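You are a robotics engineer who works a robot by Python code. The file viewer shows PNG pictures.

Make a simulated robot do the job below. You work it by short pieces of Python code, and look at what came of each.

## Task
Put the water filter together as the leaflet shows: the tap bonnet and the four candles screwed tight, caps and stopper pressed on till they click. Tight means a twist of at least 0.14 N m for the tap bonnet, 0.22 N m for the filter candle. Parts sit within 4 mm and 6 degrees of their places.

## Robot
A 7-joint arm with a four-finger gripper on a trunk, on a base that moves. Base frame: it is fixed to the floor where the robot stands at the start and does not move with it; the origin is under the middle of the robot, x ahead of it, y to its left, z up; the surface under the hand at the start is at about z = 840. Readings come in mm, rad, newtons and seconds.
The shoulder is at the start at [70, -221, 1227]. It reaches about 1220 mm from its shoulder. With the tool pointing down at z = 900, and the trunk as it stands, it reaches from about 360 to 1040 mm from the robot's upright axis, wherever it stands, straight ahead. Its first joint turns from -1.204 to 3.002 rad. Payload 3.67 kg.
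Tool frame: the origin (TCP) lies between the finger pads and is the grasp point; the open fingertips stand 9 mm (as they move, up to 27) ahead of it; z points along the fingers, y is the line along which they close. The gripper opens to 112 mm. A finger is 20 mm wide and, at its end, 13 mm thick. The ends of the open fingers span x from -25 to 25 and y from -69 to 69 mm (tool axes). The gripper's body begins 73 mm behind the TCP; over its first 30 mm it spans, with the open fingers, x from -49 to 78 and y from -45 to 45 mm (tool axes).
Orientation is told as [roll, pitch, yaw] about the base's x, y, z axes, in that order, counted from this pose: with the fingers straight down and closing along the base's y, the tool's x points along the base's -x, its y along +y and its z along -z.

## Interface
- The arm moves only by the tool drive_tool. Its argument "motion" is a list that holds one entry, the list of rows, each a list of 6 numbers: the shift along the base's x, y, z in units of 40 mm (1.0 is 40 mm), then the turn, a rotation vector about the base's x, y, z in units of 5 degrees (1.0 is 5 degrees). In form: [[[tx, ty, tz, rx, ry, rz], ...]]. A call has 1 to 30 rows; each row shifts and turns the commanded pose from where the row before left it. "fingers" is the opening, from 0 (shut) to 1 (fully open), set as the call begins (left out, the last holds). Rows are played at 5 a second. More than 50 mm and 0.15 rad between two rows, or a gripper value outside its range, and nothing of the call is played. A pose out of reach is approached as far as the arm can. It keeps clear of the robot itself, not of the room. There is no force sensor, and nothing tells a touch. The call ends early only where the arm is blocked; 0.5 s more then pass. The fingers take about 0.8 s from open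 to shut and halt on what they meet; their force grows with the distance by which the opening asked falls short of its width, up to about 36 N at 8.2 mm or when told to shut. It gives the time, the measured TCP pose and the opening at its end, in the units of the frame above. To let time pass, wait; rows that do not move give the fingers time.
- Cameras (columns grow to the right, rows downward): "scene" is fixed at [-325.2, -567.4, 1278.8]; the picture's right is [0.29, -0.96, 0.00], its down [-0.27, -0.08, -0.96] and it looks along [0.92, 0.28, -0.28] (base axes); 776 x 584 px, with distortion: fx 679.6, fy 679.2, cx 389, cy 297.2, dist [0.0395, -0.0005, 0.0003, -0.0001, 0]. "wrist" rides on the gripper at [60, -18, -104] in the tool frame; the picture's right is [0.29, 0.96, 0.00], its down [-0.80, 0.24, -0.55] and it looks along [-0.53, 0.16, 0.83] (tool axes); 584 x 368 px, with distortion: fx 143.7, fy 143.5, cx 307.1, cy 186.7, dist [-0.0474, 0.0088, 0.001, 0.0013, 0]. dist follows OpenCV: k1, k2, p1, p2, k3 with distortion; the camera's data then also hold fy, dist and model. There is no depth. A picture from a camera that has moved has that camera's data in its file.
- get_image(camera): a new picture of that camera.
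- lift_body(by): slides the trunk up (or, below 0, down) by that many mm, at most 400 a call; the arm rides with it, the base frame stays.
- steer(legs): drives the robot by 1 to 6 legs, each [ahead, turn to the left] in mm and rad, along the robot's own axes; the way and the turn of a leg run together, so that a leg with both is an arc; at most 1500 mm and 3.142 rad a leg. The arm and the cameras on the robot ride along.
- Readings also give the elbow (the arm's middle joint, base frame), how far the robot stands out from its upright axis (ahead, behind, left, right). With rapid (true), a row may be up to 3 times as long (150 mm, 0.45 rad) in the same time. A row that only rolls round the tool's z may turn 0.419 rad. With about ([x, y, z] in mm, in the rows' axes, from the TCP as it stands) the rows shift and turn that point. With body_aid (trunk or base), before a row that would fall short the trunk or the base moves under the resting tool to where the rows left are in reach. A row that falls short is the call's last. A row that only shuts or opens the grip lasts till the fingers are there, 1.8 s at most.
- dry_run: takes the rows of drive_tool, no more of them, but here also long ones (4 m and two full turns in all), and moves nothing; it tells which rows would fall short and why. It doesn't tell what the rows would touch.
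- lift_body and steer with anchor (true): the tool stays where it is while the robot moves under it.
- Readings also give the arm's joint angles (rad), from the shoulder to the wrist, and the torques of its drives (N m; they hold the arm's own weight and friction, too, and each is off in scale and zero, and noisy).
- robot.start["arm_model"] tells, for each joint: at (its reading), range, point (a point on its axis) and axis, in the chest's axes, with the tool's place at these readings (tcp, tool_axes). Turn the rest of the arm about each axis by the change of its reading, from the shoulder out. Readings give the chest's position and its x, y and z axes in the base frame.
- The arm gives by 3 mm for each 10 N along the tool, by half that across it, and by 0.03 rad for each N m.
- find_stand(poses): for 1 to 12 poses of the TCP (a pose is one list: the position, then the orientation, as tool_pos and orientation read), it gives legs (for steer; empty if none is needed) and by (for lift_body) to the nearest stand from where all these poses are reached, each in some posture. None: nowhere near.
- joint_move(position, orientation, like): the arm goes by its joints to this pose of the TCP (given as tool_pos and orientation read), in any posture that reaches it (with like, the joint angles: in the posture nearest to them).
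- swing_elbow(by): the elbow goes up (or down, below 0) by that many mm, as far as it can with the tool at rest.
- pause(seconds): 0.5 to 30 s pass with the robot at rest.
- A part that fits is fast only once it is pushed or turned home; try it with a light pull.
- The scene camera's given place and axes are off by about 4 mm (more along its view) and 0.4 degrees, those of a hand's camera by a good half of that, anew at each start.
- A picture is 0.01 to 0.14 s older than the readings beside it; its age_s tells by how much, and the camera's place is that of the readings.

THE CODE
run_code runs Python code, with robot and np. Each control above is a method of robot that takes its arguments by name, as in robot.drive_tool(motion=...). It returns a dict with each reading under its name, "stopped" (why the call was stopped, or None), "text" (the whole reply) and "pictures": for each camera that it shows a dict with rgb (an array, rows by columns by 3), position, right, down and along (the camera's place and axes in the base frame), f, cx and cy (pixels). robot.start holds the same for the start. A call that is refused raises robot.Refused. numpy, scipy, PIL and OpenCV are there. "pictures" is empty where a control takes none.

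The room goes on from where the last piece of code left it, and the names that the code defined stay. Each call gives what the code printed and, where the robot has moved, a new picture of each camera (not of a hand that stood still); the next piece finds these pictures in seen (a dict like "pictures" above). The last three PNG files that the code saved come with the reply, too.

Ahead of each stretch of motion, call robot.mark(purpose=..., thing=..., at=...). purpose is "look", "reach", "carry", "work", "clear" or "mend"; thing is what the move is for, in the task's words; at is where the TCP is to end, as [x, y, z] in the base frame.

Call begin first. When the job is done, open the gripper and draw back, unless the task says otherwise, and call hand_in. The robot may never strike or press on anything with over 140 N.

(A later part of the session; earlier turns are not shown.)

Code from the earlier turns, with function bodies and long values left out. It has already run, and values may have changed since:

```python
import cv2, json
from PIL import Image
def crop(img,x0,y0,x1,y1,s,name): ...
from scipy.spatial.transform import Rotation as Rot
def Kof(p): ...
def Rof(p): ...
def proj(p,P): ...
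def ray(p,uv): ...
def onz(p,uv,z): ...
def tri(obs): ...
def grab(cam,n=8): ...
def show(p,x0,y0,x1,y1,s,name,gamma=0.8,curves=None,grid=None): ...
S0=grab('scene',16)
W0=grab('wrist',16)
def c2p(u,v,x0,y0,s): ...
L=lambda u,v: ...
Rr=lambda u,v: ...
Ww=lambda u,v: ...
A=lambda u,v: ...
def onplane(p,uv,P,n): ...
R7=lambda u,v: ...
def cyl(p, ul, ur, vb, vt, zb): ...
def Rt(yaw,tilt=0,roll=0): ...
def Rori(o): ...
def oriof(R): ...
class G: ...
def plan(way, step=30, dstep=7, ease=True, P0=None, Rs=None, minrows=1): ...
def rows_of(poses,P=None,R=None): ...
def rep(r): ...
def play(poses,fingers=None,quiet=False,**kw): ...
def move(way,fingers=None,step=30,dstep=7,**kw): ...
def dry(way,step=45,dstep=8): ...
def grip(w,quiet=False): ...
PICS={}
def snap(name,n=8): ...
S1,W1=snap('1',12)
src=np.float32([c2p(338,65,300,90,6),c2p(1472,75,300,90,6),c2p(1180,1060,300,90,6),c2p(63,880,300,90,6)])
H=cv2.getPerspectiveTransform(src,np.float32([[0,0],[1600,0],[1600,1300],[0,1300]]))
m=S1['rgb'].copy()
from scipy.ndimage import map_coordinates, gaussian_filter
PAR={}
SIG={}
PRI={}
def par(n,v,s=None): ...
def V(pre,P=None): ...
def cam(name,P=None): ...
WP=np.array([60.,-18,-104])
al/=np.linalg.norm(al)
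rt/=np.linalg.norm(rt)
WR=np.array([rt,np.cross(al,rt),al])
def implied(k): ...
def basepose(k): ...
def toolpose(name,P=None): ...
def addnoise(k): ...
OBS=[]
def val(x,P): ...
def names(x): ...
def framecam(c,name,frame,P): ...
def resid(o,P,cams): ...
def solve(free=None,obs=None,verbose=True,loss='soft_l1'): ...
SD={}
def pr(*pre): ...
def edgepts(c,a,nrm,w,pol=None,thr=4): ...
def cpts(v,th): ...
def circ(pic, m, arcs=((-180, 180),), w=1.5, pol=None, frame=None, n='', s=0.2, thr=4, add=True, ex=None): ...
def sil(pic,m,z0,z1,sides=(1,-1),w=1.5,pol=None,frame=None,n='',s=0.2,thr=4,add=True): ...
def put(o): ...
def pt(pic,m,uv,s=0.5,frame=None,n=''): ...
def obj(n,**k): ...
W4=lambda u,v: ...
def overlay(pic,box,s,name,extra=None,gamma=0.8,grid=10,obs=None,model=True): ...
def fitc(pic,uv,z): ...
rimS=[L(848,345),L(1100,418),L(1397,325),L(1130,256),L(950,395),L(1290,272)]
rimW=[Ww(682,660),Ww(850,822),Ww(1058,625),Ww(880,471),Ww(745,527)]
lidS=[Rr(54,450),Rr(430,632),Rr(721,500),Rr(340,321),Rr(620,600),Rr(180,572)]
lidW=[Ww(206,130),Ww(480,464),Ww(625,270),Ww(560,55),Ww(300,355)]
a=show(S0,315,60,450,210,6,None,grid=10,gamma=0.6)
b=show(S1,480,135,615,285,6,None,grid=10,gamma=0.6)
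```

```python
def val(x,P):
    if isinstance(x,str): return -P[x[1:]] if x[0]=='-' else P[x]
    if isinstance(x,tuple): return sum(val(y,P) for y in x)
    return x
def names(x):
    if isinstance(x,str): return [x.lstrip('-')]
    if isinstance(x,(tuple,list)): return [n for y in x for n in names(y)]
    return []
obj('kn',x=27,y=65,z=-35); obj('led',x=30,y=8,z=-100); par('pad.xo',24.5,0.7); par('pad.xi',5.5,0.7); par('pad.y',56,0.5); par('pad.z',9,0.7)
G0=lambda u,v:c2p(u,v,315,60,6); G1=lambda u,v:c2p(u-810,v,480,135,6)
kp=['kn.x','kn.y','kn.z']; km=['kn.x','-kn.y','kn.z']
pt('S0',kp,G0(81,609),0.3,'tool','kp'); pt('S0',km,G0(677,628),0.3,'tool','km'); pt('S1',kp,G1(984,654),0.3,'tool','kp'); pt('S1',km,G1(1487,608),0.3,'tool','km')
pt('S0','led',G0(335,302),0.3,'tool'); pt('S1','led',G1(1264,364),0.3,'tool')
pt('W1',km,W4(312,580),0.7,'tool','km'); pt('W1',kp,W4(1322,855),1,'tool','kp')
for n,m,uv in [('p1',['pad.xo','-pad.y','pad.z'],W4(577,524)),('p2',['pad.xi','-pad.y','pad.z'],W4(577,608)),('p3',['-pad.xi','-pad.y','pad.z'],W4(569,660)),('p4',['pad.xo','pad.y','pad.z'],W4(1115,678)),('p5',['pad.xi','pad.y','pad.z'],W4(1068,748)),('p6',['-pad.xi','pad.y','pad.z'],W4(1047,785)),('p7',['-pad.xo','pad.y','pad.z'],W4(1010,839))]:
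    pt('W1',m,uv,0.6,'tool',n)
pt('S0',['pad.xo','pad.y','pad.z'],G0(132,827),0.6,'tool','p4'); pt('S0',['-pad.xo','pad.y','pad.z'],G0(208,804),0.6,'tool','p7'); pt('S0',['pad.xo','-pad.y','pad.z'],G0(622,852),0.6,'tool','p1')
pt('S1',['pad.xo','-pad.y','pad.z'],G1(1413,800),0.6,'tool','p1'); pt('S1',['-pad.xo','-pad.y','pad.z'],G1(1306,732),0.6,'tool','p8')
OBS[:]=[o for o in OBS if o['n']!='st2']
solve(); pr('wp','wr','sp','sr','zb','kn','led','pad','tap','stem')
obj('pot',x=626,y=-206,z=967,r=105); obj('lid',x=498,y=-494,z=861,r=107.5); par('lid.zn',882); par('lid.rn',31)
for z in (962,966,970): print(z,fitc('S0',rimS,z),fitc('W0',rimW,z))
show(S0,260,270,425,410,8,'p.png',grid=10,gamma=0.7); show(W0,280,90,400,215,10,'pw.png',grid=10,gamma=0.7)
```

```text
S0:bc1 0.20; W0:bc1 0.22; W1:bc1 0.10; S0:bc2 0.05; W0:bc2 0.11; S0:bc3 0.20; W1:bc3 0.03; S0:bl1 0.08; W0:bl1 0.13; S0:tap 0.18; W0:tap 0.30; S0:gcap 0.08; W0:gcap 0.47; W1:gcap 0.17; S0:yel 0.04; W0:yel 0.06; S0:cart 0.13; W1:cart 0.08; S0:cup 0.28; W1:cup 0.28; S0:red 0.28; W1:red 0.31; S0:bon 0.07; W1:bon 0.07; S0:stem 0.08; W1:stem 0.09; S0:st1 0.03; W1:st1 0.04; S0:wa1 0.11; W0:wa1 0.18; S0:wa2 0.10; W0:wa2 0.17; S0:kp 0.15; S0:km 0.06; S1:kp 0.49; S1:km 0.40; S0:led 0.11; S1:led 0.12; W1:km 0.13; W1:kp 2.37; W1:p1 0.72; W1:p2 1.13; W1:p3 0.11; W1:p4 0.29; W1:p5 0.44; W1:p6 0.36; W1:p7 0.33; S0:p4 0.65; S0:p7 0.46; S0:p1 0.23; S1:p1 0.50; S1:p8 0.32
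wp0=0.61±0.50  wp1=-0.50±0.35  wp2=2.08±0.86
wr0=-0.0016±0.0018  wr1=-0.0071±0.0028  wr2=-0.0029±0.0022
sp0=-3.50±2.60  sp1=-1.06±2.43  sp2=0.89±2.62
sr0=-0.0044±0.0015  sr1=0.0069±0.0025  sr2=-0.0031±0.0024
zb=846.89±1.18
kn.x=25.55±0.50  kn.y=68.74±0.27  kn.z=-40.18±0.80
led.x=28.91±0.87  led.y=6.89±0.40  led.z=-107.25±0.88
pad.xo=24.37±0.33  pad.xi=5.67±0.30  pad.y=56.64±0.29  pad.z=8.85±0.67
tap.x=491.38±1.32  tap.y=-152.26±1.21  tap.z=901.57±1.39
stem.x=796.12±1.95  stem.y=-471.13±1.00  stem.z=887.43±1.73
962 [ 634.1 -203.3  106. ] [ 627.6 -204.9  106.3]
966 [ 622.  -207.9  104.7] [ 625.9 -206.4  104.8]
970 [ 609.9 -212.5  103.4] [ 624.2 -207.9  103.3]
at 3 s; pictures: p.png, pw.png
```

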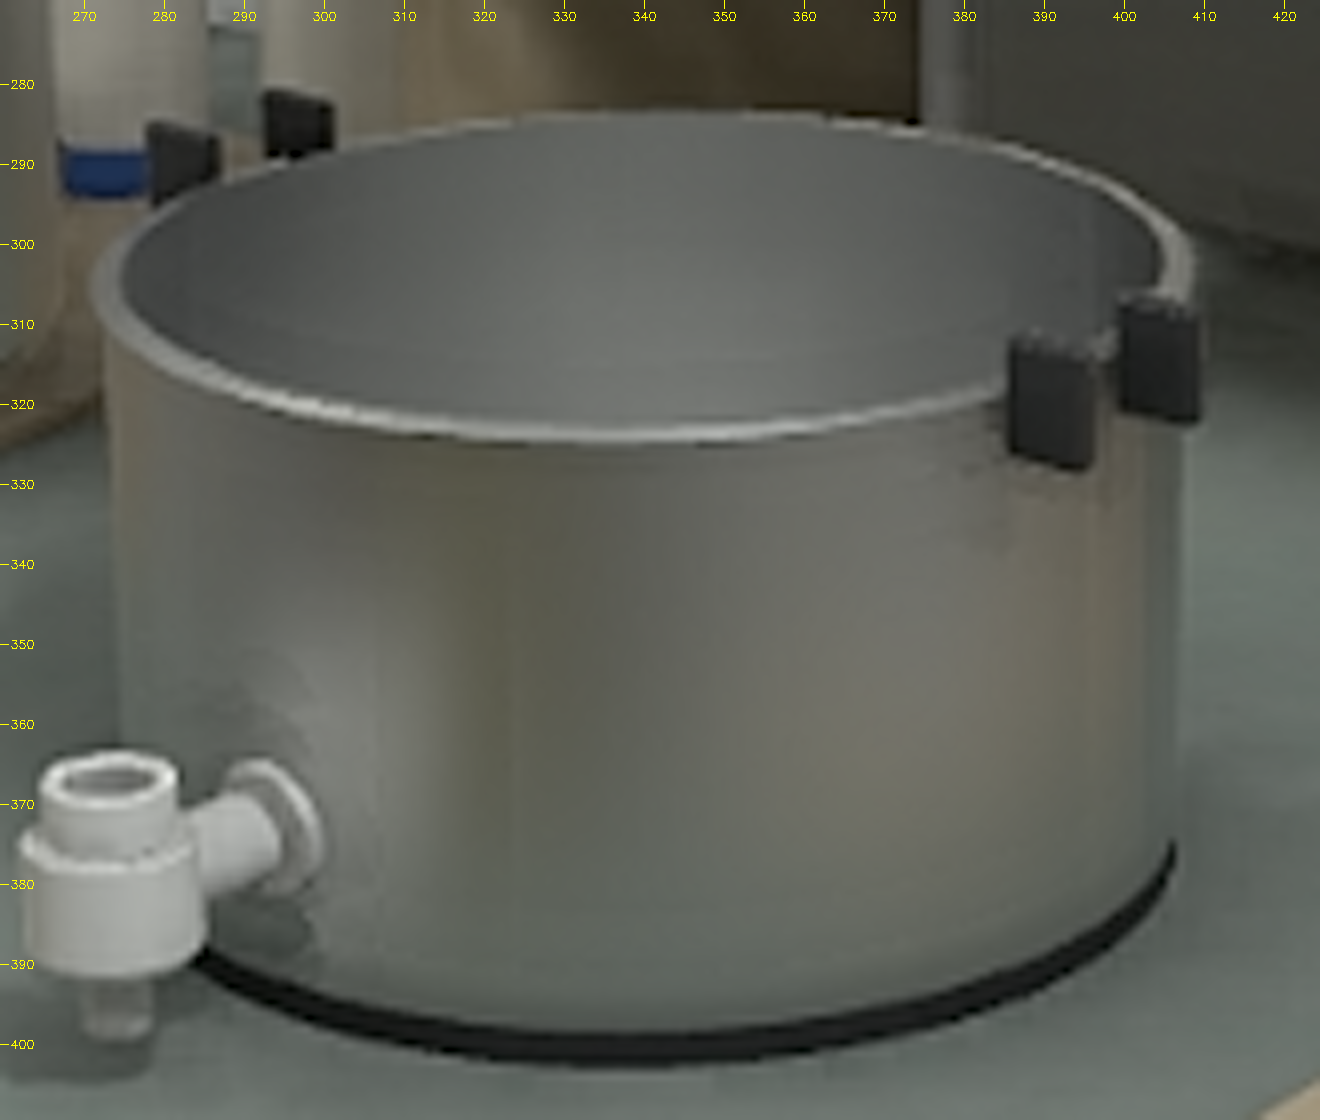

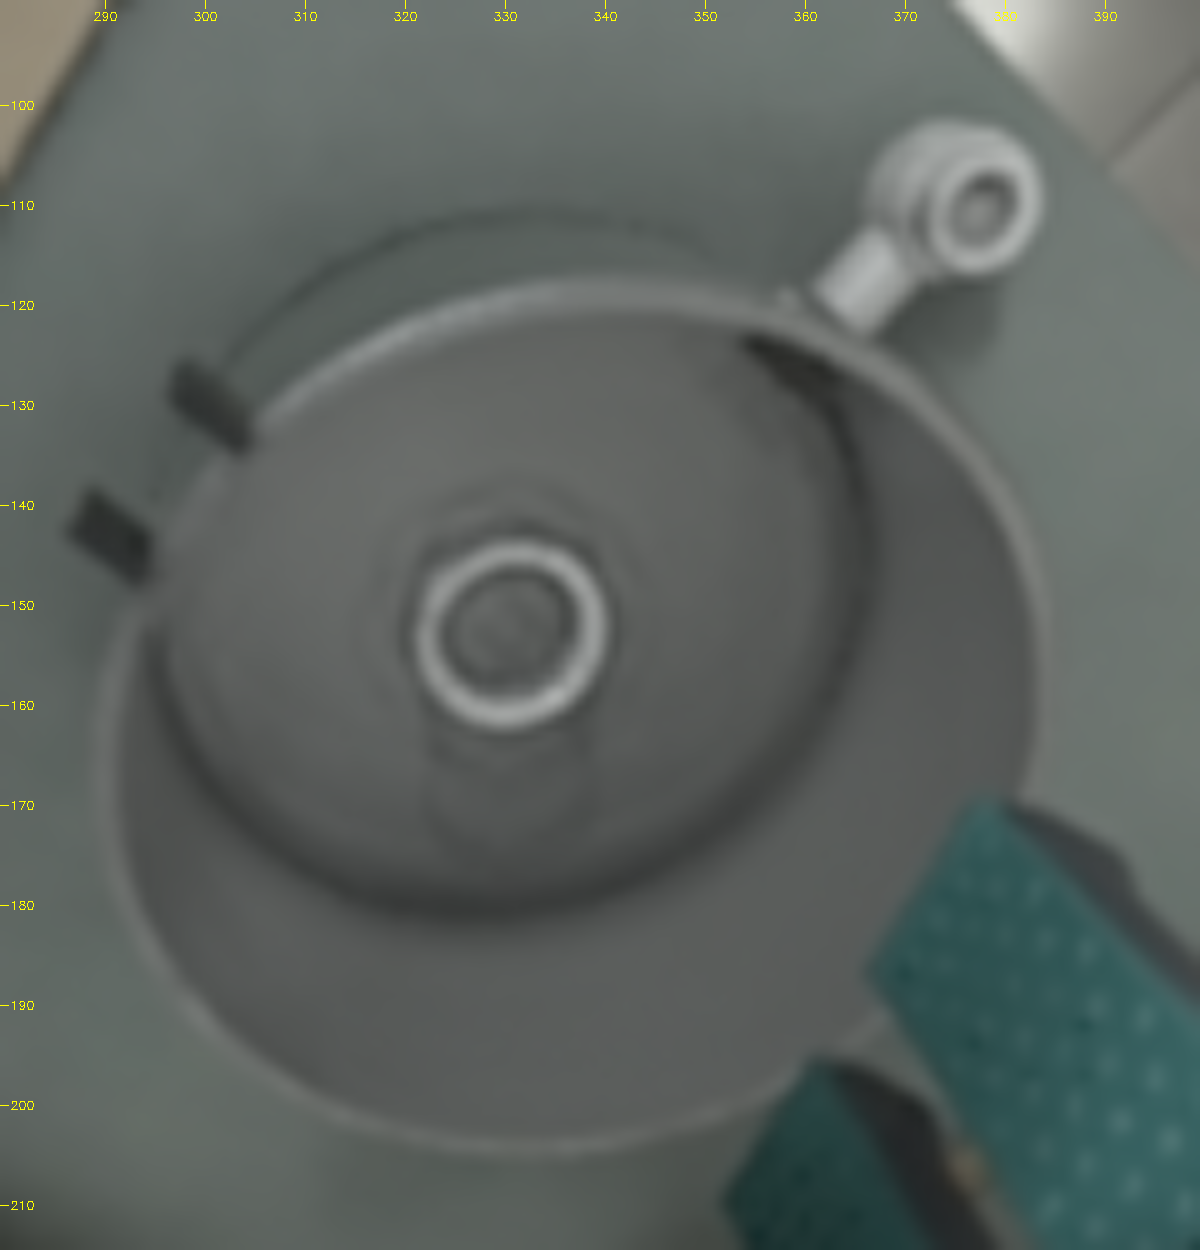

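```python
_edge=edgepts
def edgepts(c,a,nrm,w,pol=None,thr=4):
    if not isinstance(pol,str): return _edge(c,a,nrm,w,pol,thr)
    img=c['rgb'].mean(2); ts=np.arange(-w-2,w+2.01,0.125); out=[]; sg=1 if pol=='ridge' else -1
    Q=a[:,None,:]+nrm[:,None,:]*ts[None,:,None]
    pf=sg*map_coordinates(img,[Q[...,1],Q[...,0]],order=3,mode='nearest'); gm=2*pf[:,12:-12]-pf[:,:-24]-pf[:,24:]; tt=ts[12:-12]
    for i in range(len(a)):
        y=gm[i]; pk=[j for j in range(1,len(y)-1) if y[j]>=y[j-1] and y[j]>y[j+1] and y[j]>thr and abs(tt[j])<=w]
        if not pk or not(2<a[i,0]<img.shape[1]-3 and 2<a[i,1]<img.shape[0]-3): continue
        j=max(pk,key=lambda j:y[j]); dd=0.5*(y[j-1]-y[j+1])/(y[j-1]-2*y[j]+y[j+1]); out.append(a[i]+nrm[i]*(tt[j]+dd*0.125))
    return np.array(out).reshape(-1,2)
def M(n,z='z',r='r'): return [n+'.x',n+'.y',n+'.'+z if isinstance(z,str) and z!='zb' else z,n+'.'+r]
def Ms(n,r='r'): return [n+'.x',n+'.y',n+'.'+r]
obj('pot',x=626,y=-206.4,z=964.7,r=103.3); par('pot.rw',103)
for n,r in (('gcap',23.8),('yel',20),('cart',19),('cup',30),('red',10.8),('bon',16.4),('stem',2.8),('tap',12)): par(n+'.r',r)
par('cup.ri',21.5); par('cup.rb',24.5); par('stem.rb',7.3); par('tap.rm',10); par('tap.rb',16)
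GR=[1,-1,1]; BL=[1,0.6,-1]
for it in range(2):
    circ('S0',M('pot'),[(-90,25),(100,260)],pol='ridge',w=1.5); circ('W0',M('pot'),[(-25,25),(70,200),(260,335)],pol='ridge',w=1.5,s=0.3); circ('W1',M('pot'),[(-100,-30)],pol='ridge',w=2,s=0.4)
    circ('W0',M('gcap'),[(-180,180)],pol=GR,s=0.25); circ('W1',M('gcap'),pol=GR); circ('S0',M('gcap'),[(95,265)],pol=GR); sil('S0',Ms('gcap'),850,857,pol=GR)
    circ('W1',M('cart'),[(95,265)],pol=GR); sil('W1',Ms('cart'),858,915,pol=GR); circ('S0',M('cart'),[(95,265)],pol=GR); sil('S0',Ms('cart'),850,915,pol=GR)
    circ('W0',M('yel'),[(95,265)],pol=[0,0,1]); circ('S0',M('yel'),[(95,265)],pol=[-.5,-.5,1]); 
    circ('W1',M('cup'),[(80,280)],pol=BL); circ('S0',M('cup'),[(150,265)],pol=BL); sil('S0',Ms('cup','rb'),850,857,pol=BL); circ('W1',M('cup',r='ri'),pol=1); circ('S0',M('cup',r='ri'),pol=1)
    circ('W1',M('red'),[(80,280)],pol=[-.3,1,1]); sil('S0',Ms('red'),850,856,pol=[-.3,1,1])
    sil('S0',Ms('bon'),857,864,pol=BL)
    sil('S0',Ms('stem'),860,883,pol=-1); sil('S0',Ms('stem','rb'),849,852,pol=1)
    sil('S0',Ms('tap'),892,899,pol=-1,sides=(1,-1)); sil('S0',Ms('tap','rb'),872,886,pol=-1,sides=(-1,)); circ('W0',M('tap',r='rm'),pol='ridge',s=0.3); circ('S0',M('tap',r='rm'),pol='ridge',s=0.3)
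    solve(verbose=it==1)
pr('wp','wr','sp','sr','zb','pot','tap','gcap','yel','cart','cup','red','bon','stem','st1')
overlay('S0',(490,315,690,425),7,'a.png'); overlay('W1',(195,10,345,180),7,'b.png')
```

```text
S0:bc1 0.30; W0:bc1 0.09; W1:bc1 0.22; S0:bc2 0.10; W0:bc2 0.21; S0:bc3 0.42; W1:bc3 0.04; S0:bl1 0.30; W0:bl1 0.31; S0:tap 0.22; W0:tap 0.41; S0:gcap 0.02; W0:gcap 0.72; W1:gcap 0.51; S0:yel 1.19; W0:yel 0.52; S0:cart 0.35; W1:cart 1.02; S0:cup 0.14; W1:cup 0.82; S0:red 0.32; W1:red 0.70; S0:bon 0.00; W1:bon 0.08; S0:stem 0.14; W1:stem 0.15; S0:st1 0.00; W1:st1 0.00; S0:wa1 0.21; W0:wa1 0.40; S0:wa2 0.03; W0:wa2 0.04; S0:kp 0.21; S0:km 0.13; S1:kp 0.37; S1:km 0.46; S0:led 0.18; S1:led 0.20; W1:km 0.16; W1:kp 2.55; W1:p1 0.81; W1:p2 1.16; W1:p3 0.13; W1:p4 0.44; W1:p5 0.39; W1:p6 0.44; W1:p7 0.28; S0:p4 0.49; S0:p7 0.63; S0:p1 0.34; S1:p1 0.45; S1:p8 0.34; S0:pot.r 0.31; W0:pot.r 0.67; W1:pot.r 0.27; W0:gcap.r 0.43; W1:gcap.r 0.38; S0:gcap.r 0.36; S0:silgcap.r 0.39; W1:cart.r 0.16; W1:silcart.r 0.46; S0:cart.r 0.11; S0:silcart.r 0.29; W0:yel.r 0.15; S0:yel.r 0.45; W1:cup.r 0.15; S0:cup.r 0.15; S0:silcup.rb 0.07; W1:cup.ri 0.14; S0:cup.ri 0.26; W1:red.r 0.35; S0:silred.r 0.19; S0:silbon.r 0.13; S0:silstem.r 0.19; S0:silstem.rb 0.15; S0:siltap.r 0.55; S0:siltap.rb 0.19; W0:tap.rm 0.23; S0:tap.rm 0.13
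wp0=0.43±0.45  wp1=-0.32±0.32  wp2=2.02±0.83
wr0=-0.0012±0.0015  wr1=-0.0059±0.0022  wr2=-0.0037±0.0020
sp0=-1.83±2.47  sp1=-1.42±2.17  sp2=3.94±1.71
sr0=-0.0060±0.0012  sr1=0.0101±0.0015  sr2=-0.0023±0.0021
zb=846.91±1.15
pot.x=627.34±0.80  pot.y=-204.61±0.76  pot.z=963.27±0.94  pot.r=104.16±0.40  pot.rw=103.00±0.00
tap.x=491.87±0.90  tap.y=-151.56±0.85  tap.z=900.96±1.04  tap.r=11.88±0.16  tap.rm=10.11±0.20  tap.rb=16.20±0.22
gcap.x=651.76±0.78  gcap.y=-592.53±0.72  gcap.z=858.78±1.06  gcap.r=24.19±0.13
yel.x=680.56±1.08  yel.y=-695.77±0.98  yel.z=856.52±1.12  yel.r=22.08±0.33
cart.x=714.89±0.78  cart.y=-627.27±0.78  cart.z=921.13±1.00  cart.r=19.34±0.12
cup.x=725.58±0.76  cup.y=-522.31±0.63  cup.z=872.24±1.05  cup.r=29.91±0.18  cup.ri=20.76±0.13  cup.rb=24.20±0.18
red.x=675.42±0.73  red.y=-487.85±0.59  red.z=857.26±1.26  red.r=10.96±0.14
bon.x=797.31±1.83  bon.y=-555.73±0.75  bon.z=865.69±1.68  bon.r=16.19±0.19
stem.x=796.15±1.86  stem.y=-470.75±0.68  stem.z=886.76±1.60  stem.r=2.61±0.19  stem.rb=7.20±0.19
st1.x=763.58±1.77  st1.y=-422.79±1.01  st1.z=841.44±1.64
at 3 s; pictures: a.png, b.png
```

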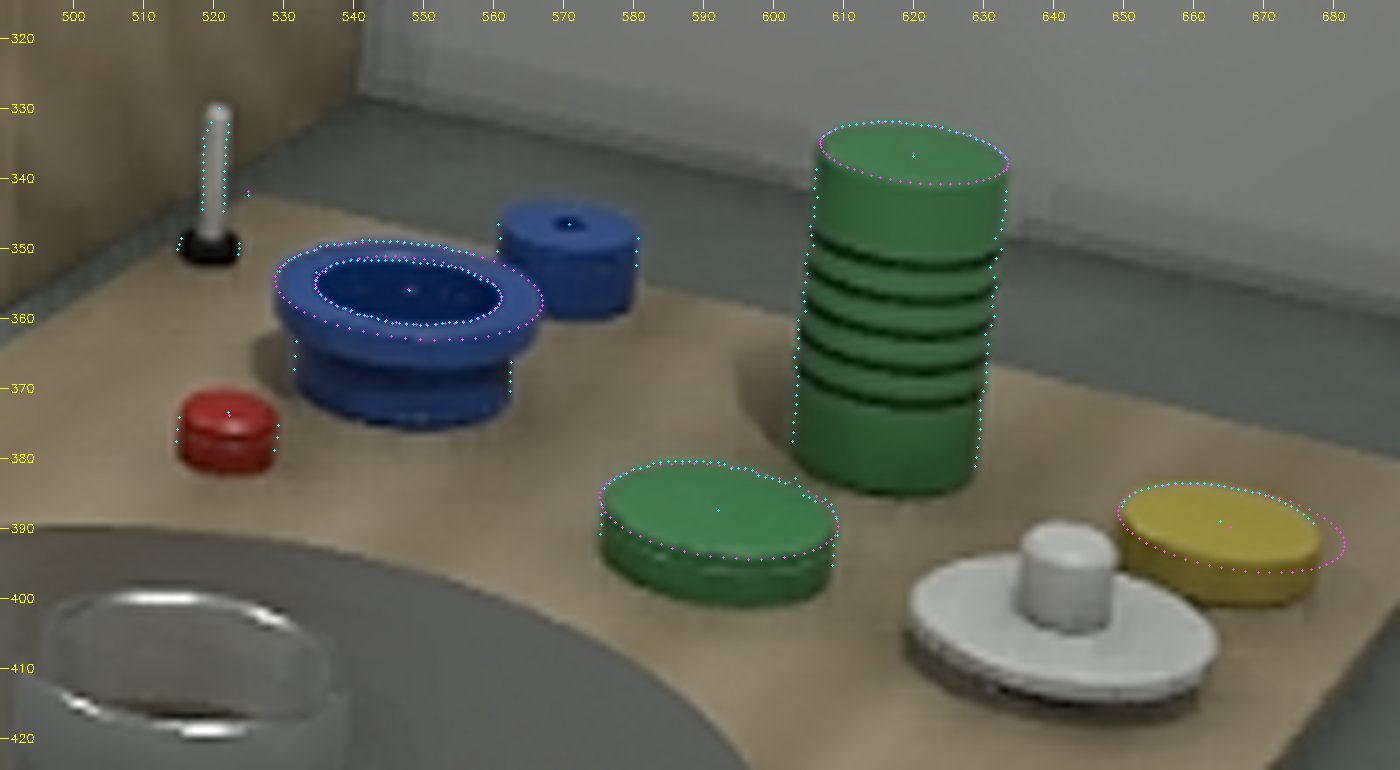

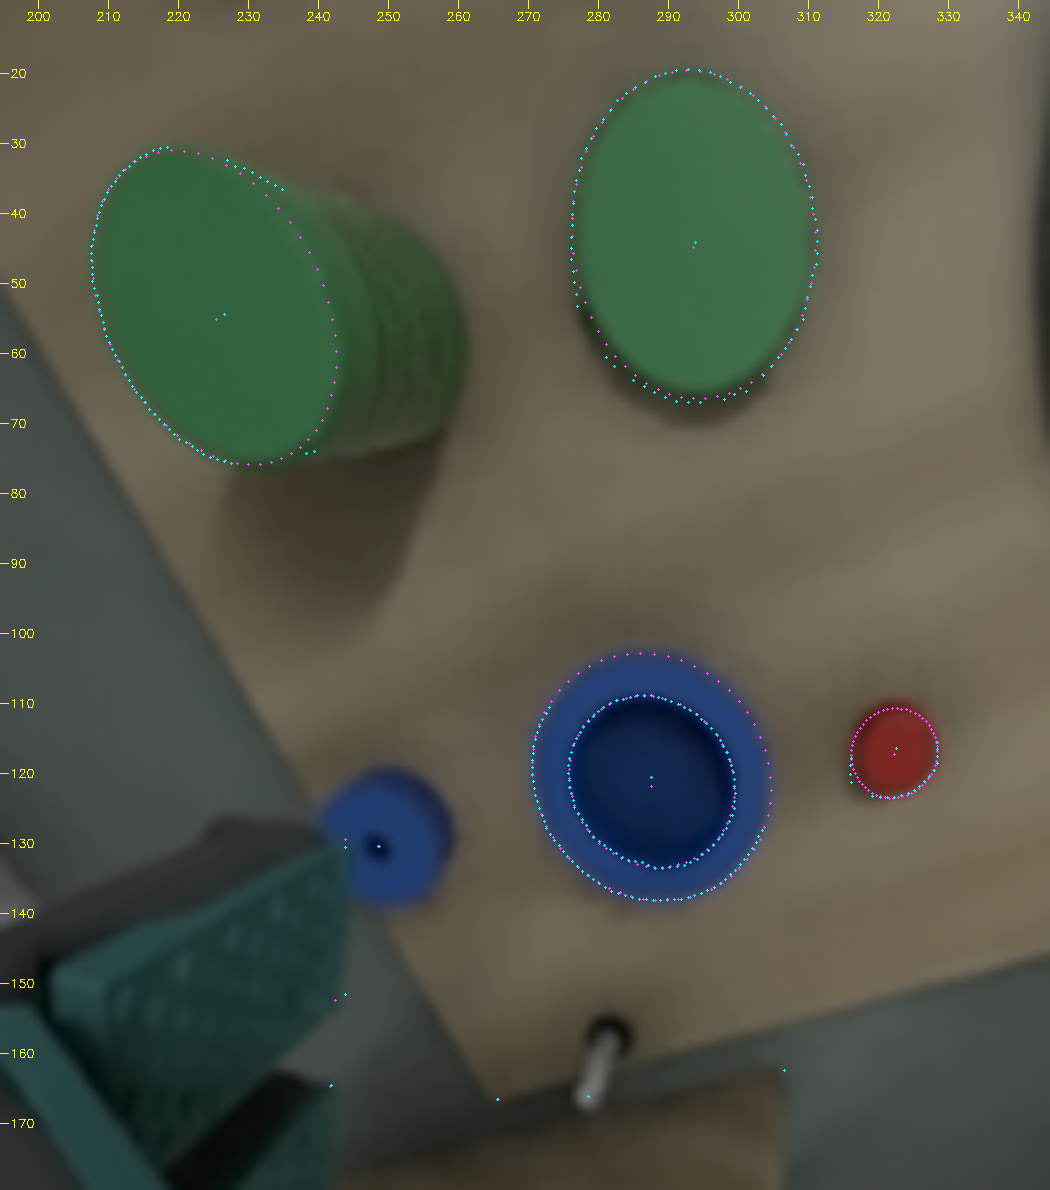

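```python
def tipz(w): return 9+np.sqrt(54.7**2-(w/2+12.7-28.2)**2)-36.7
def tcp_for(X,R,local): return np.array(X,float)-R@np.array(local,float)
OBS[:]=[o for o in OBS if o['n'] not in('yel.r',) and not(o['pic']=='W1' and o['n']=='kp')]
Rs=Rt(70,10); loc_stem=np.array([-15,0,tipz(5)])
Pg=tcp_for([796.2,-470.8,875],Rs,loc_stem); print(Pg)
robot.mark(purpose='reach',thing='tap stem',at=list(map(float,Pg)))
r=move([([740,-503,1000],Rt(58,10)),(Pg+[0,0,40],Rs)],fingers=40)
S2,W2=snap('2',12); addnoise('2')
show(W2,200,40,420,240,6,'w.png',grid=10); show(S2,460,230,640,390,6,'s.png',grid=10)
```

```text
[ 789.6 -488.8  897.4]
t 5.3 pos [ 790.3 -488.3  937.9] err [0.7 0.5 0.5] rot err [0.18, -0.25, 0.33] open 39.6 stopped None
   q [2.232, 0.796, 0.307, 1.531, -0.766, -0.838, -1.124] tq [37.6, -16.91, 13.02, -6.18, 0.16, 0.56, 0.1] elbow [383.8, -587.4, 1427.6] chest z 1227.4
at 5 s; pictures: scene, wrist, w.png, s.png
```

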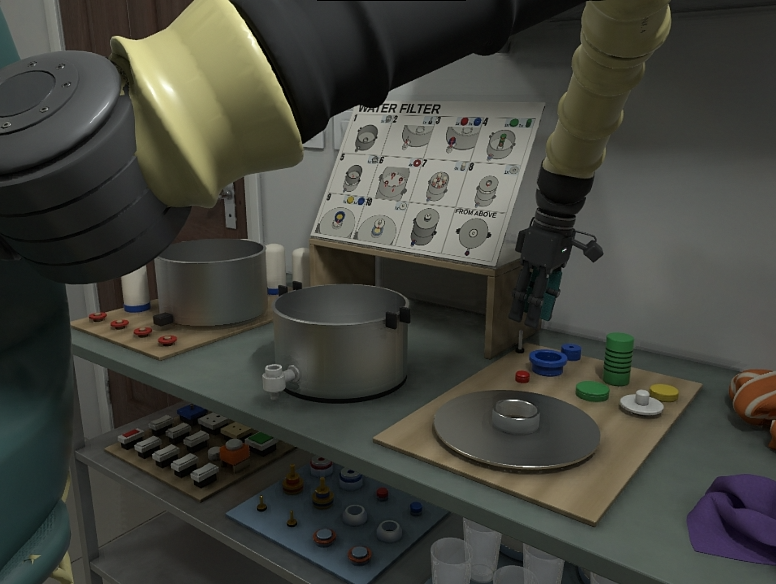

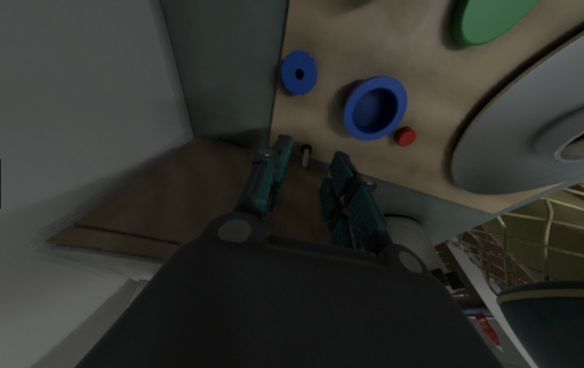

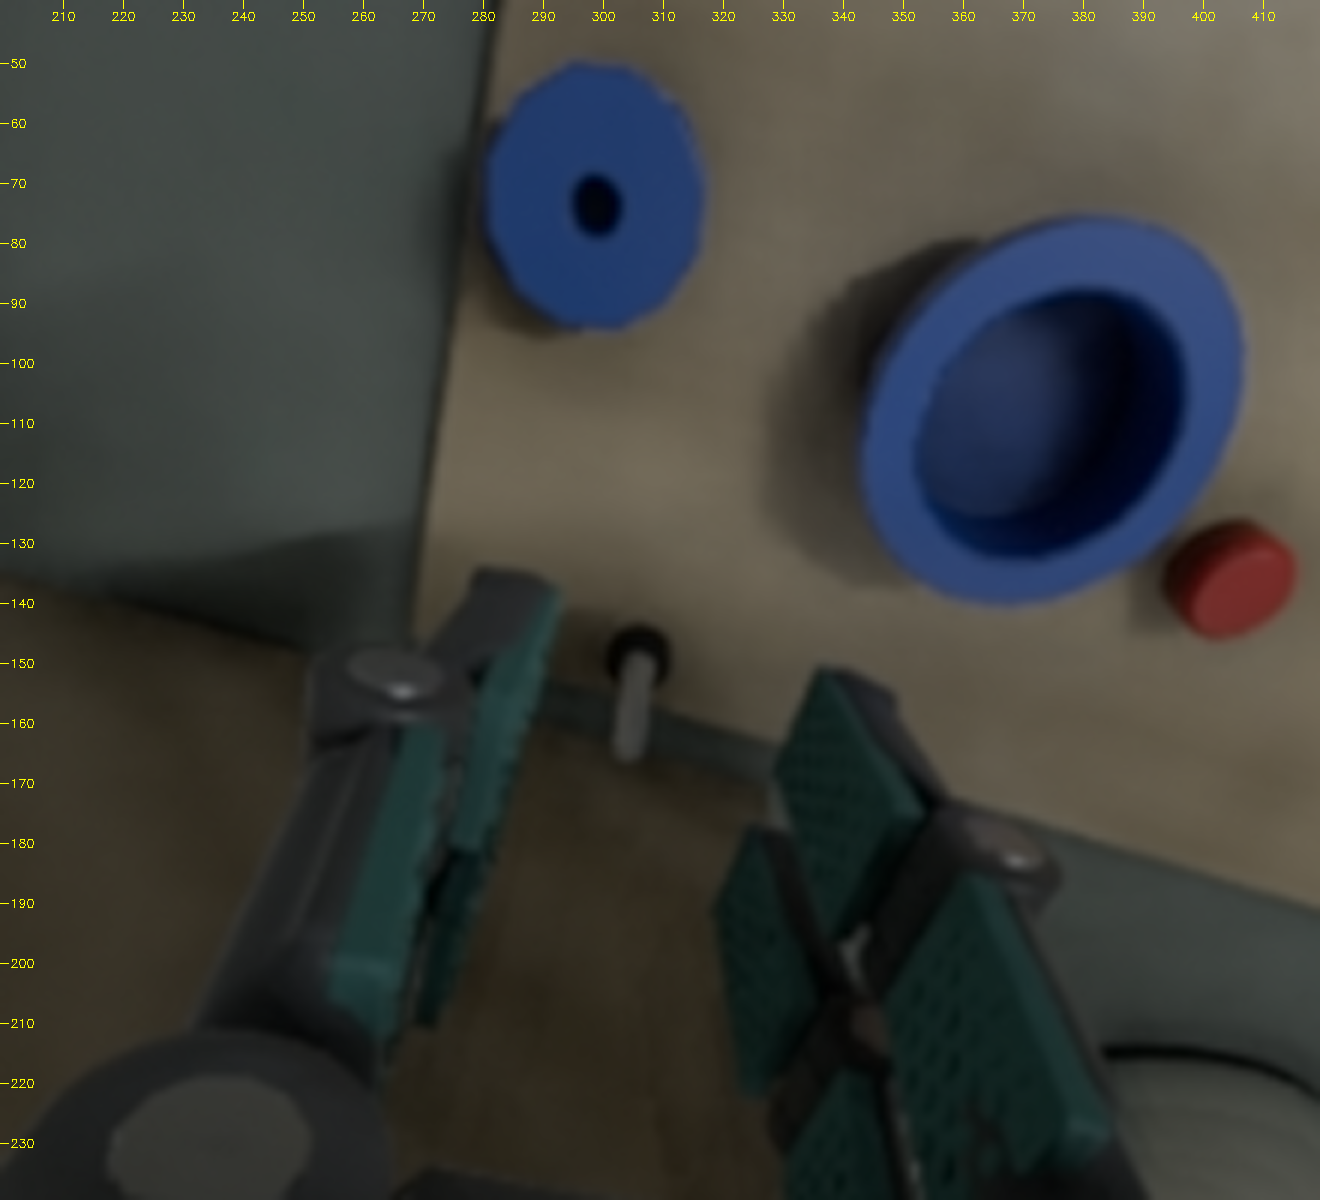

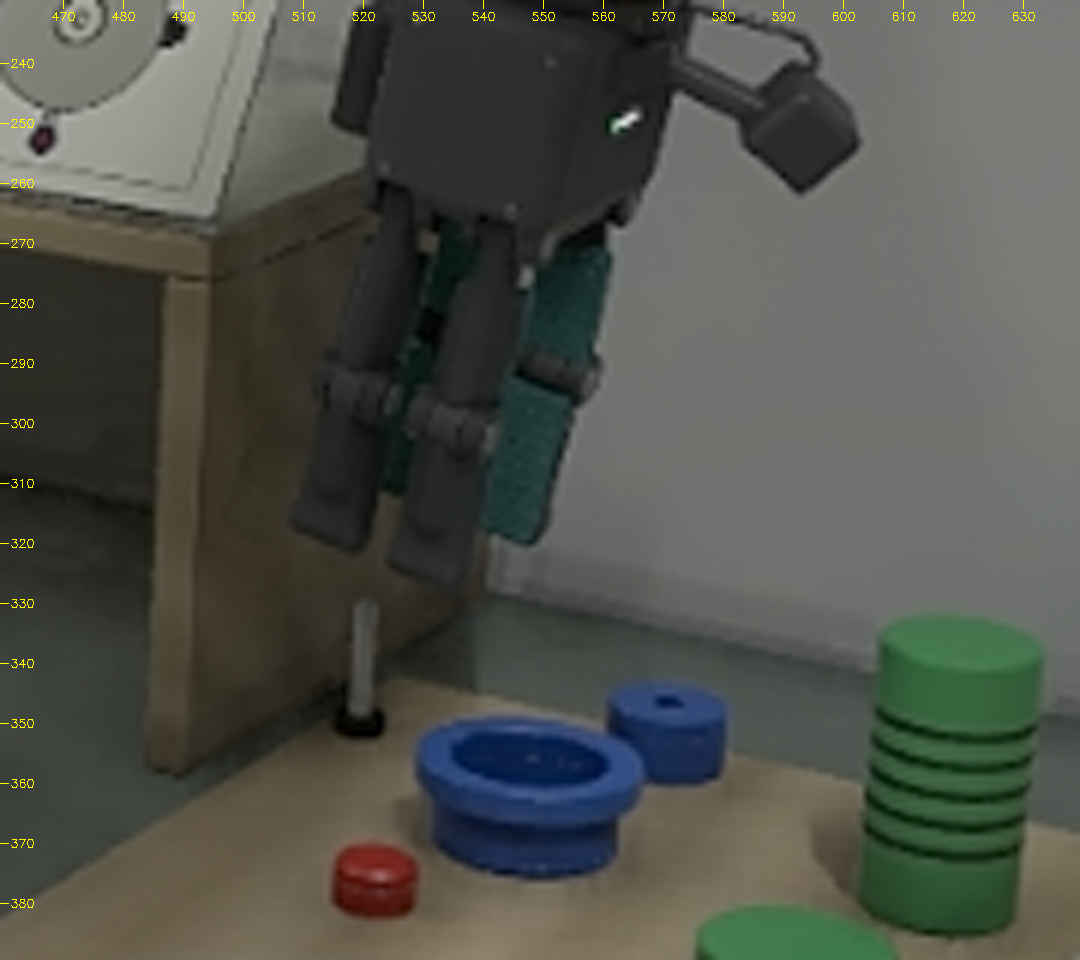

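```python
W6=lambda u,v:c2p(u,v,200,40,6)
par('bon.rh',4); par('pad.y40',20,0.7); par('pad.z40',26.8,0.7)
pt('W2','stem',W6(629,748),0.6); pt('W2','bon',W6(597,205),0.4)
for n,m,uv in [('p1',['pad.xo','-pad.y40','pad.z40'],W6(559,590)),('p4',['pad.xo','pad.y40','pad.z40'],W6(820,669)),('p5',['pad.xi','pad.y40','pad.z40'],W6(774,770)),('p6',['-pad.xi','pad.y40','pad.z40'],W6(748,827)),('p7',['-pad.xo','pad.y40','pad.z40'],W6(712,908))]:
    pt('W2',m,uv,0.6,'tool',n)
OBS[:]=[o for o in OBS if not(o['t']=='pt' and o['n'] in('gcap','cart','cup','red') and o['pic']!='S0')]
solve(verbose=False)
for it in range(2):
    circ('W2',M('bon'),pol=BL,s=0.3); circ('W2',M('bon',r='rh'),pol=1); circ('W2',M('cup'),[(70,290)],pol=BL,w=2); circ('W2',M('cup',r='ri'),pol=1,w=2); circ('W2',M('red'),[(90,270)],pol=[-.3,1,1],w=2)
    sil('W2',Ms('stem'),858,882,pol=-1); circ('W2',M('gcap'),[(110,230)],pol=GR,w=2.5,s=0.4)
    solve(verbose=it==1)
pr('wp','wr','sp','sr','n2','pad','zb','pot','tap','gcap','yel','cart','cup','red','bon','stem','st1')
overlay('W2',(260,0,540,200),5,'b.png')
T,R=toolpose('W2'); X=np.array([PAR['stem.x'],PAR['stem.y'],875]); print(R.T@(X+[0,0,40]-T))
```

```text
S0:bc1 0.26; W0:bc1 0.08; W1:bc1 0.25; S0:bc2 0.02; W0:bc2 0.01; S0:bc3 0.40; W1:bc3 0.04; S0:bl1 0.26; W0:bl1 0.26; S0:tap 0.22; W0:tap 0.42; S0:gcap 0.03; S0:yel 0.01; W0:yel 0.02; S0:cart 0.36; S0:cup 0.17; S0:red 0.18; S0:bon 0.16; W1:bon 0.24; S0:stem 0.20; W1:stem 0.20; S0:st1 0.00; W1:st1 0.00; S0:wa1 0.18; W0:wa1 0.34; S0:wa2 0.01; W0:wa2 0.02; S0:kp 0.24; S0:km 0.16; S1:kp 0.34; S1:km 0.50; S0:led 0.18; S1:led 0.20; W1:km 0.21; W1:p1 0.49; W1:p2 1.23; W1:p3 0.18; W1:p4 0.73; W1:p5 0.30; W1:p6 0.53; W1:p7 0.38; S0:p4 0.49; S0:p7 0.64; S0:p1 0.35; S1:p1 0.52; S1:p8 0.31; S0:pot.r 0.32; W0:pot.r 0.65;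 W1:pot.r 0.25; W0:gcap.r 0.36; W1:gcap.r 0.33; S0:gcap.r 0.36; S0:silgcap.r 0.42; W1:cart.r 0.16; W1:silcart.r 0.47; S0:cart.r 0.12; S0:silcart.r 0.28; W1:cup.r 0.12; S0:cup.r 0.14; S0:silcup.rb 0.07; W1:cup.ri 0.19; S0:cup.ri 0.33; W1:red.r 0.38; S0:silred.r 0.19; S0:silbon.r 0.19; S0:silstem.r 0.30; S0:silstem.rb 0.14; S0:siltap.r 0.55; S0:siltap.rb 0.19; W0:tap.rm 0.26; S0:tap.rm 0.13; W2:stem 0.08; W2:bon 0.12; W2:p1 0.27; W2:p4 0.47; W2:p5 0.16; W2:p6 0.12; W2:p7 0.19; W2:bon.r 0.58; W2:bon.rh 0.09; W2:cup.r 0.15; W2:cup.ri 0.39; W2:red.r 0.14; W2:silstem.r 0.21; W2:gcap.r 0.19
wp0=0.75±0.42  wp1=-0.13±0.28  wp2=2.40±0.75
wr0=-0.0003±0.0014  wr1=-0.0073±0.0019  wr2=-0.0037±0.0018
sp0=-1.71±2.11  sp1=-2.11±1.95  sp2=2.72±1.63
sr0=-0.0056±0.0011  sr1=0.0093±0.0014  sr2=-0.0016±0.0019
n2p0=-0.25±0.42  n2r0=-0.00±0.00  n2p1=-0.06±0.39  n2r1=0.00±0.00  n2p2=-0.21±0.42  n2r2=-0.00±0.00
pad.xo=24.12±0.27  pad.xi=5.72±0.25  pad.y=56.63±0.28  pad.z=9.31±0.56  pad.y40=20.41±0.29  pad.z40=26.31±0.58
zb=846.51±0.91
pot.x=627.60±0.72  pot.y=-204.56±0.67  pot.z=962.91±0.76  pot.r=104.32±0.36  pot.rw=103.00±0.00
tap.x=492.06±0.85  tap.y=-151.52±0.74  tap.z=900.55±0.84  tap.r=11.88±0.16  tap.rm=10.12±0.20  tap.rb=16.21±0.22
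gcap.x=652.34±0.59  gcap.y=-592.50±0.59  gcap.z=858.29±0.79  gcap.r=24.26±0.11
yel.x=678.25±1.55  yel.y=-693.15±1.01  yel.z=858.34±1.20  yel.r=22.08±0.33
cart.x=715.28±0.57  cart.y=-627.18±0.62  cart.z=920.76±0.79  cart.r=19.37±0.11
cup.x=726.14±0.47  cup.y=-522.10±0.49  cup.z=871.94±0.78  cup.r=29.77±0.12  cup.ri=21.03±0.09  cup.rb=24.21±0.17
red.x=675.71±0.50  red.y=-487.73±0.48  red.z=857.30±0.82  red.r=10.85±0.12
bon.x=798.18±0.54  bon.y=-555.36±0.56  bon.z=865.60±1.15  bon.r=16.37±0.13  bon.rh=3.85±0.07
stem.x=797.38±0.49  stem.y=-470.41±0.52  stem.z=885.96±1.04  stem.r=2.96±0.12  stem.rb=7.21±0.19
st1.x=764.02±1.66  st1.y=-422.56±0.93  st1.z=841.13±1.46
[-15.4  -0.4  25.1]
at 5 s; pictures: b.png
```

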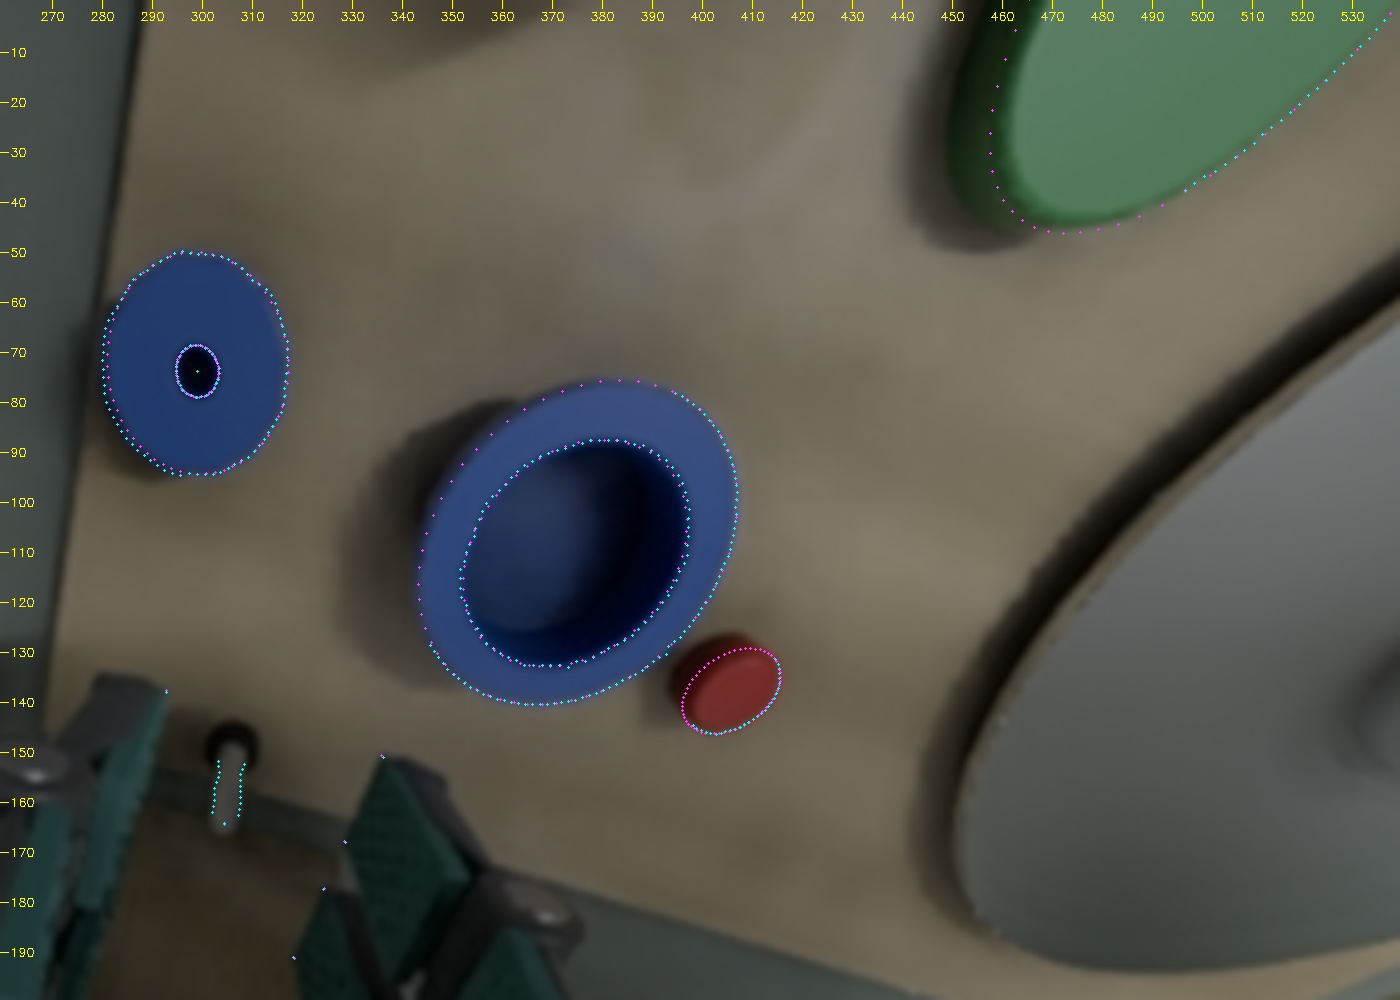

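```python
Pg=Pg+np.array([0.4,-0.1,0])
r=move([(Pg,Rs)],fingers=18,step=20)
r=grip(0)
S3,W3=snap('3',8); addnoise('3')
robot.mark(purpose='carry',thing='tap stem',at=[486,-170,925])
r=move([(Pg+[-2,-6,30],Rs)],step=20)
S4,W4p=snap('4',8); addnoise('4')
a=show(S3,495,300,565,365,10,None,grid=10,gamma=0.7); b=show(S4,495,280,565,345,10,None,grid=10,gamma=0.7)
Image.fromarray(np.hstack([a,b])).save('s.png'); show(W4p,250,110,370,230,8,'w.png',gamma=0.6,grid=10)
```

```text
t 6.5 pos [ 788.8 -488.7  897.7] err [-1.2  0.2  0.3] rot err [0.22, -0.14, 0.35] open 17.6 stopped None
   q [2.168, 0.798, 0.321, 1.518, -0.777, -0.792, -1.129] tq [39.24, -14.64, 12.8, -6.71, 0.07, 0.48, 0.05] elbow [395.1, -588.2, 1406.2] chest z 1227.1
t 7.3 pos [ 788.9 -488.3  898.2] err [-1.1  0.6  0.8] rot err [0.31, -0.05, 0.31] open 6.1 stopped None
   q [2.168, 0.798, 0.321, 1.518, -0.777, -0.792, -1.127] tq [38.37, -15.01, 13.07, -7.96, 0.28, 0.65, -0.13] elbow [394.4, -584.7, 1406.3] chest z 1227.1
t 8.3 pos [ 788.1 -496.3  928.2] err [ 0.1 -1.4  0.8] rot err [0.31, -0.05, 0.31] open 6.1 stopped None
   q [2.222, 0.806, 0.309, 1.525, -0.771, -0.833, -1.133] tq [37.87, -15.22, 13.85, -7.62, 0.3, 0.53, -0.09] elbow [383.2, -589.8, 1423.5] chest z 1227.0
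at 8 s; pictures: scene, wrist, s.png, w.png
```

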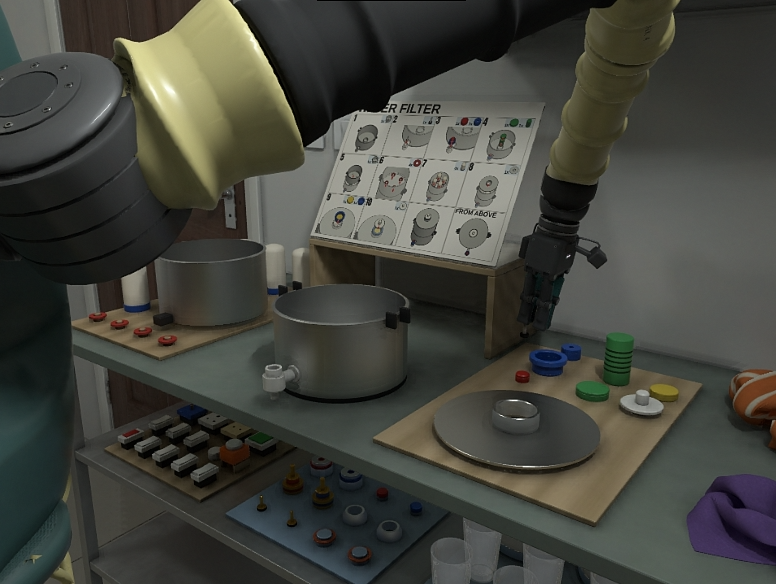

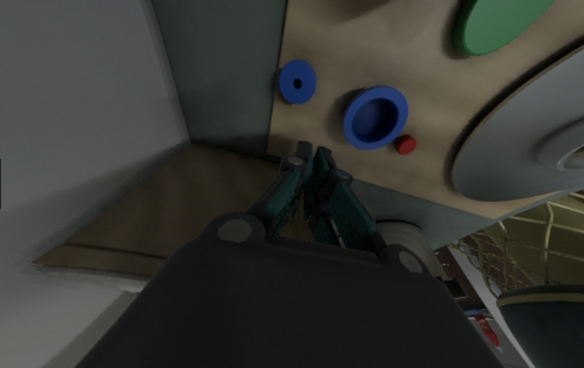

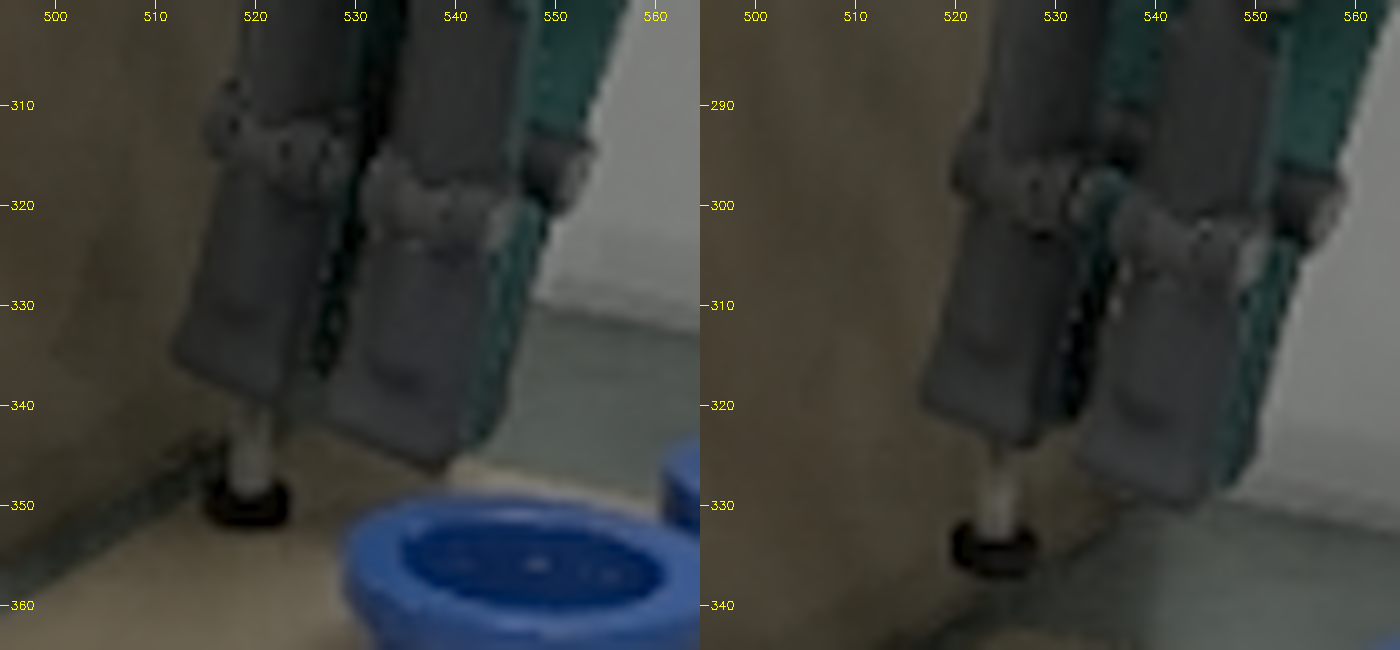

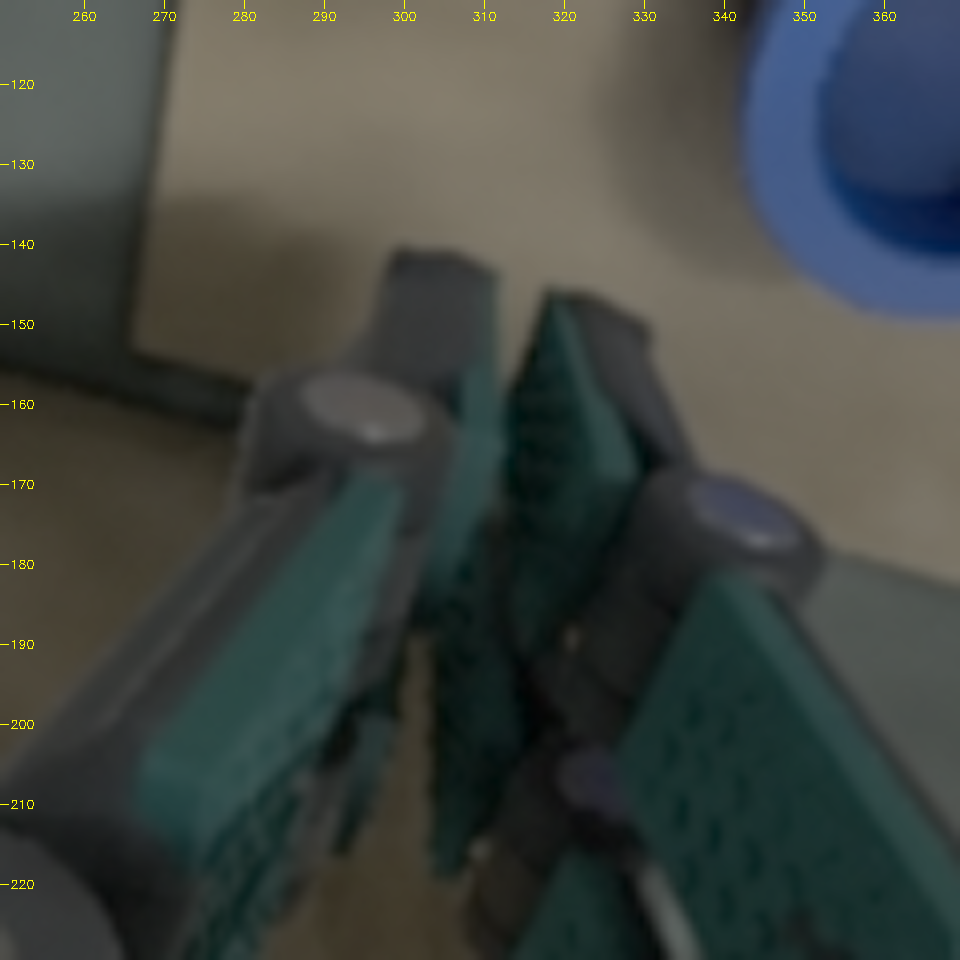

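```python
T3,R3=toolpose('W3'); stem_bot=R3.T@(np.array([PAR['stem.x'],PAR['stem.y'],PAR['zb']])-T3); print(stem_bot, R3.T@[0,0,1]*100)
U=np.array([np.cos(np.radians(-20.2)),np.sin(np.radians(-20.2)),0]); Wv=np.array([-U[1],U[0],0]); Z=np.array([0,0,1.])
tap=np.array([PAR['tap.x'],PAR['tap.y'],PAR['tap.z']])
Pv=tcp_for(tap-32*U-15*Wv+22*Z,Rs,stem_bot); print(Pv)
way=[([720,-515,975],Rs),([520,-380,990],Rs),([455,-260,985],Rs),(Pv,Rs)]
dry(way)
r=move(way,step=35)
S5,W5=snap('5',12); addnoise('5')
show(S5,230,290,330,410,9,'s.png',grid=10,gamma=0.7); show(W5,150,60,380,230,6,'w.png',gamma=0.7,grid=10)
```

```text
[-10.1  -0.6  53.4] [-17.9   0.1 -98.4]
[ 449.7 -172.4  973.4]
would fall short: row 4 (row 4: joint 4 at its end (1 is at the shoulder); short by 87.0 mm and 0.0 rad; the last pose is in reach with the trunk moved by 100.0 mm; with body_aid the robot looks for a place from which the rows are in reach)
t 11.8 pos [ 457.  -253.1  984.6] err [  7.3 -80.7  11.2] rot err [0.39, 0.34, 0.1] open 6.1 stopped None
   q [2.702, 0.483, 0.012, 2.508, -1.119, -0.293, -0.337] tq [23.3, -12.59, 7.47, -2.81, -0.03, 0.63, -0.07] elbow [300.2, -465.2, 1629.4] chest z 1228.0
at 12 s; pictures: scene, wrist, s.png, w.png
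```

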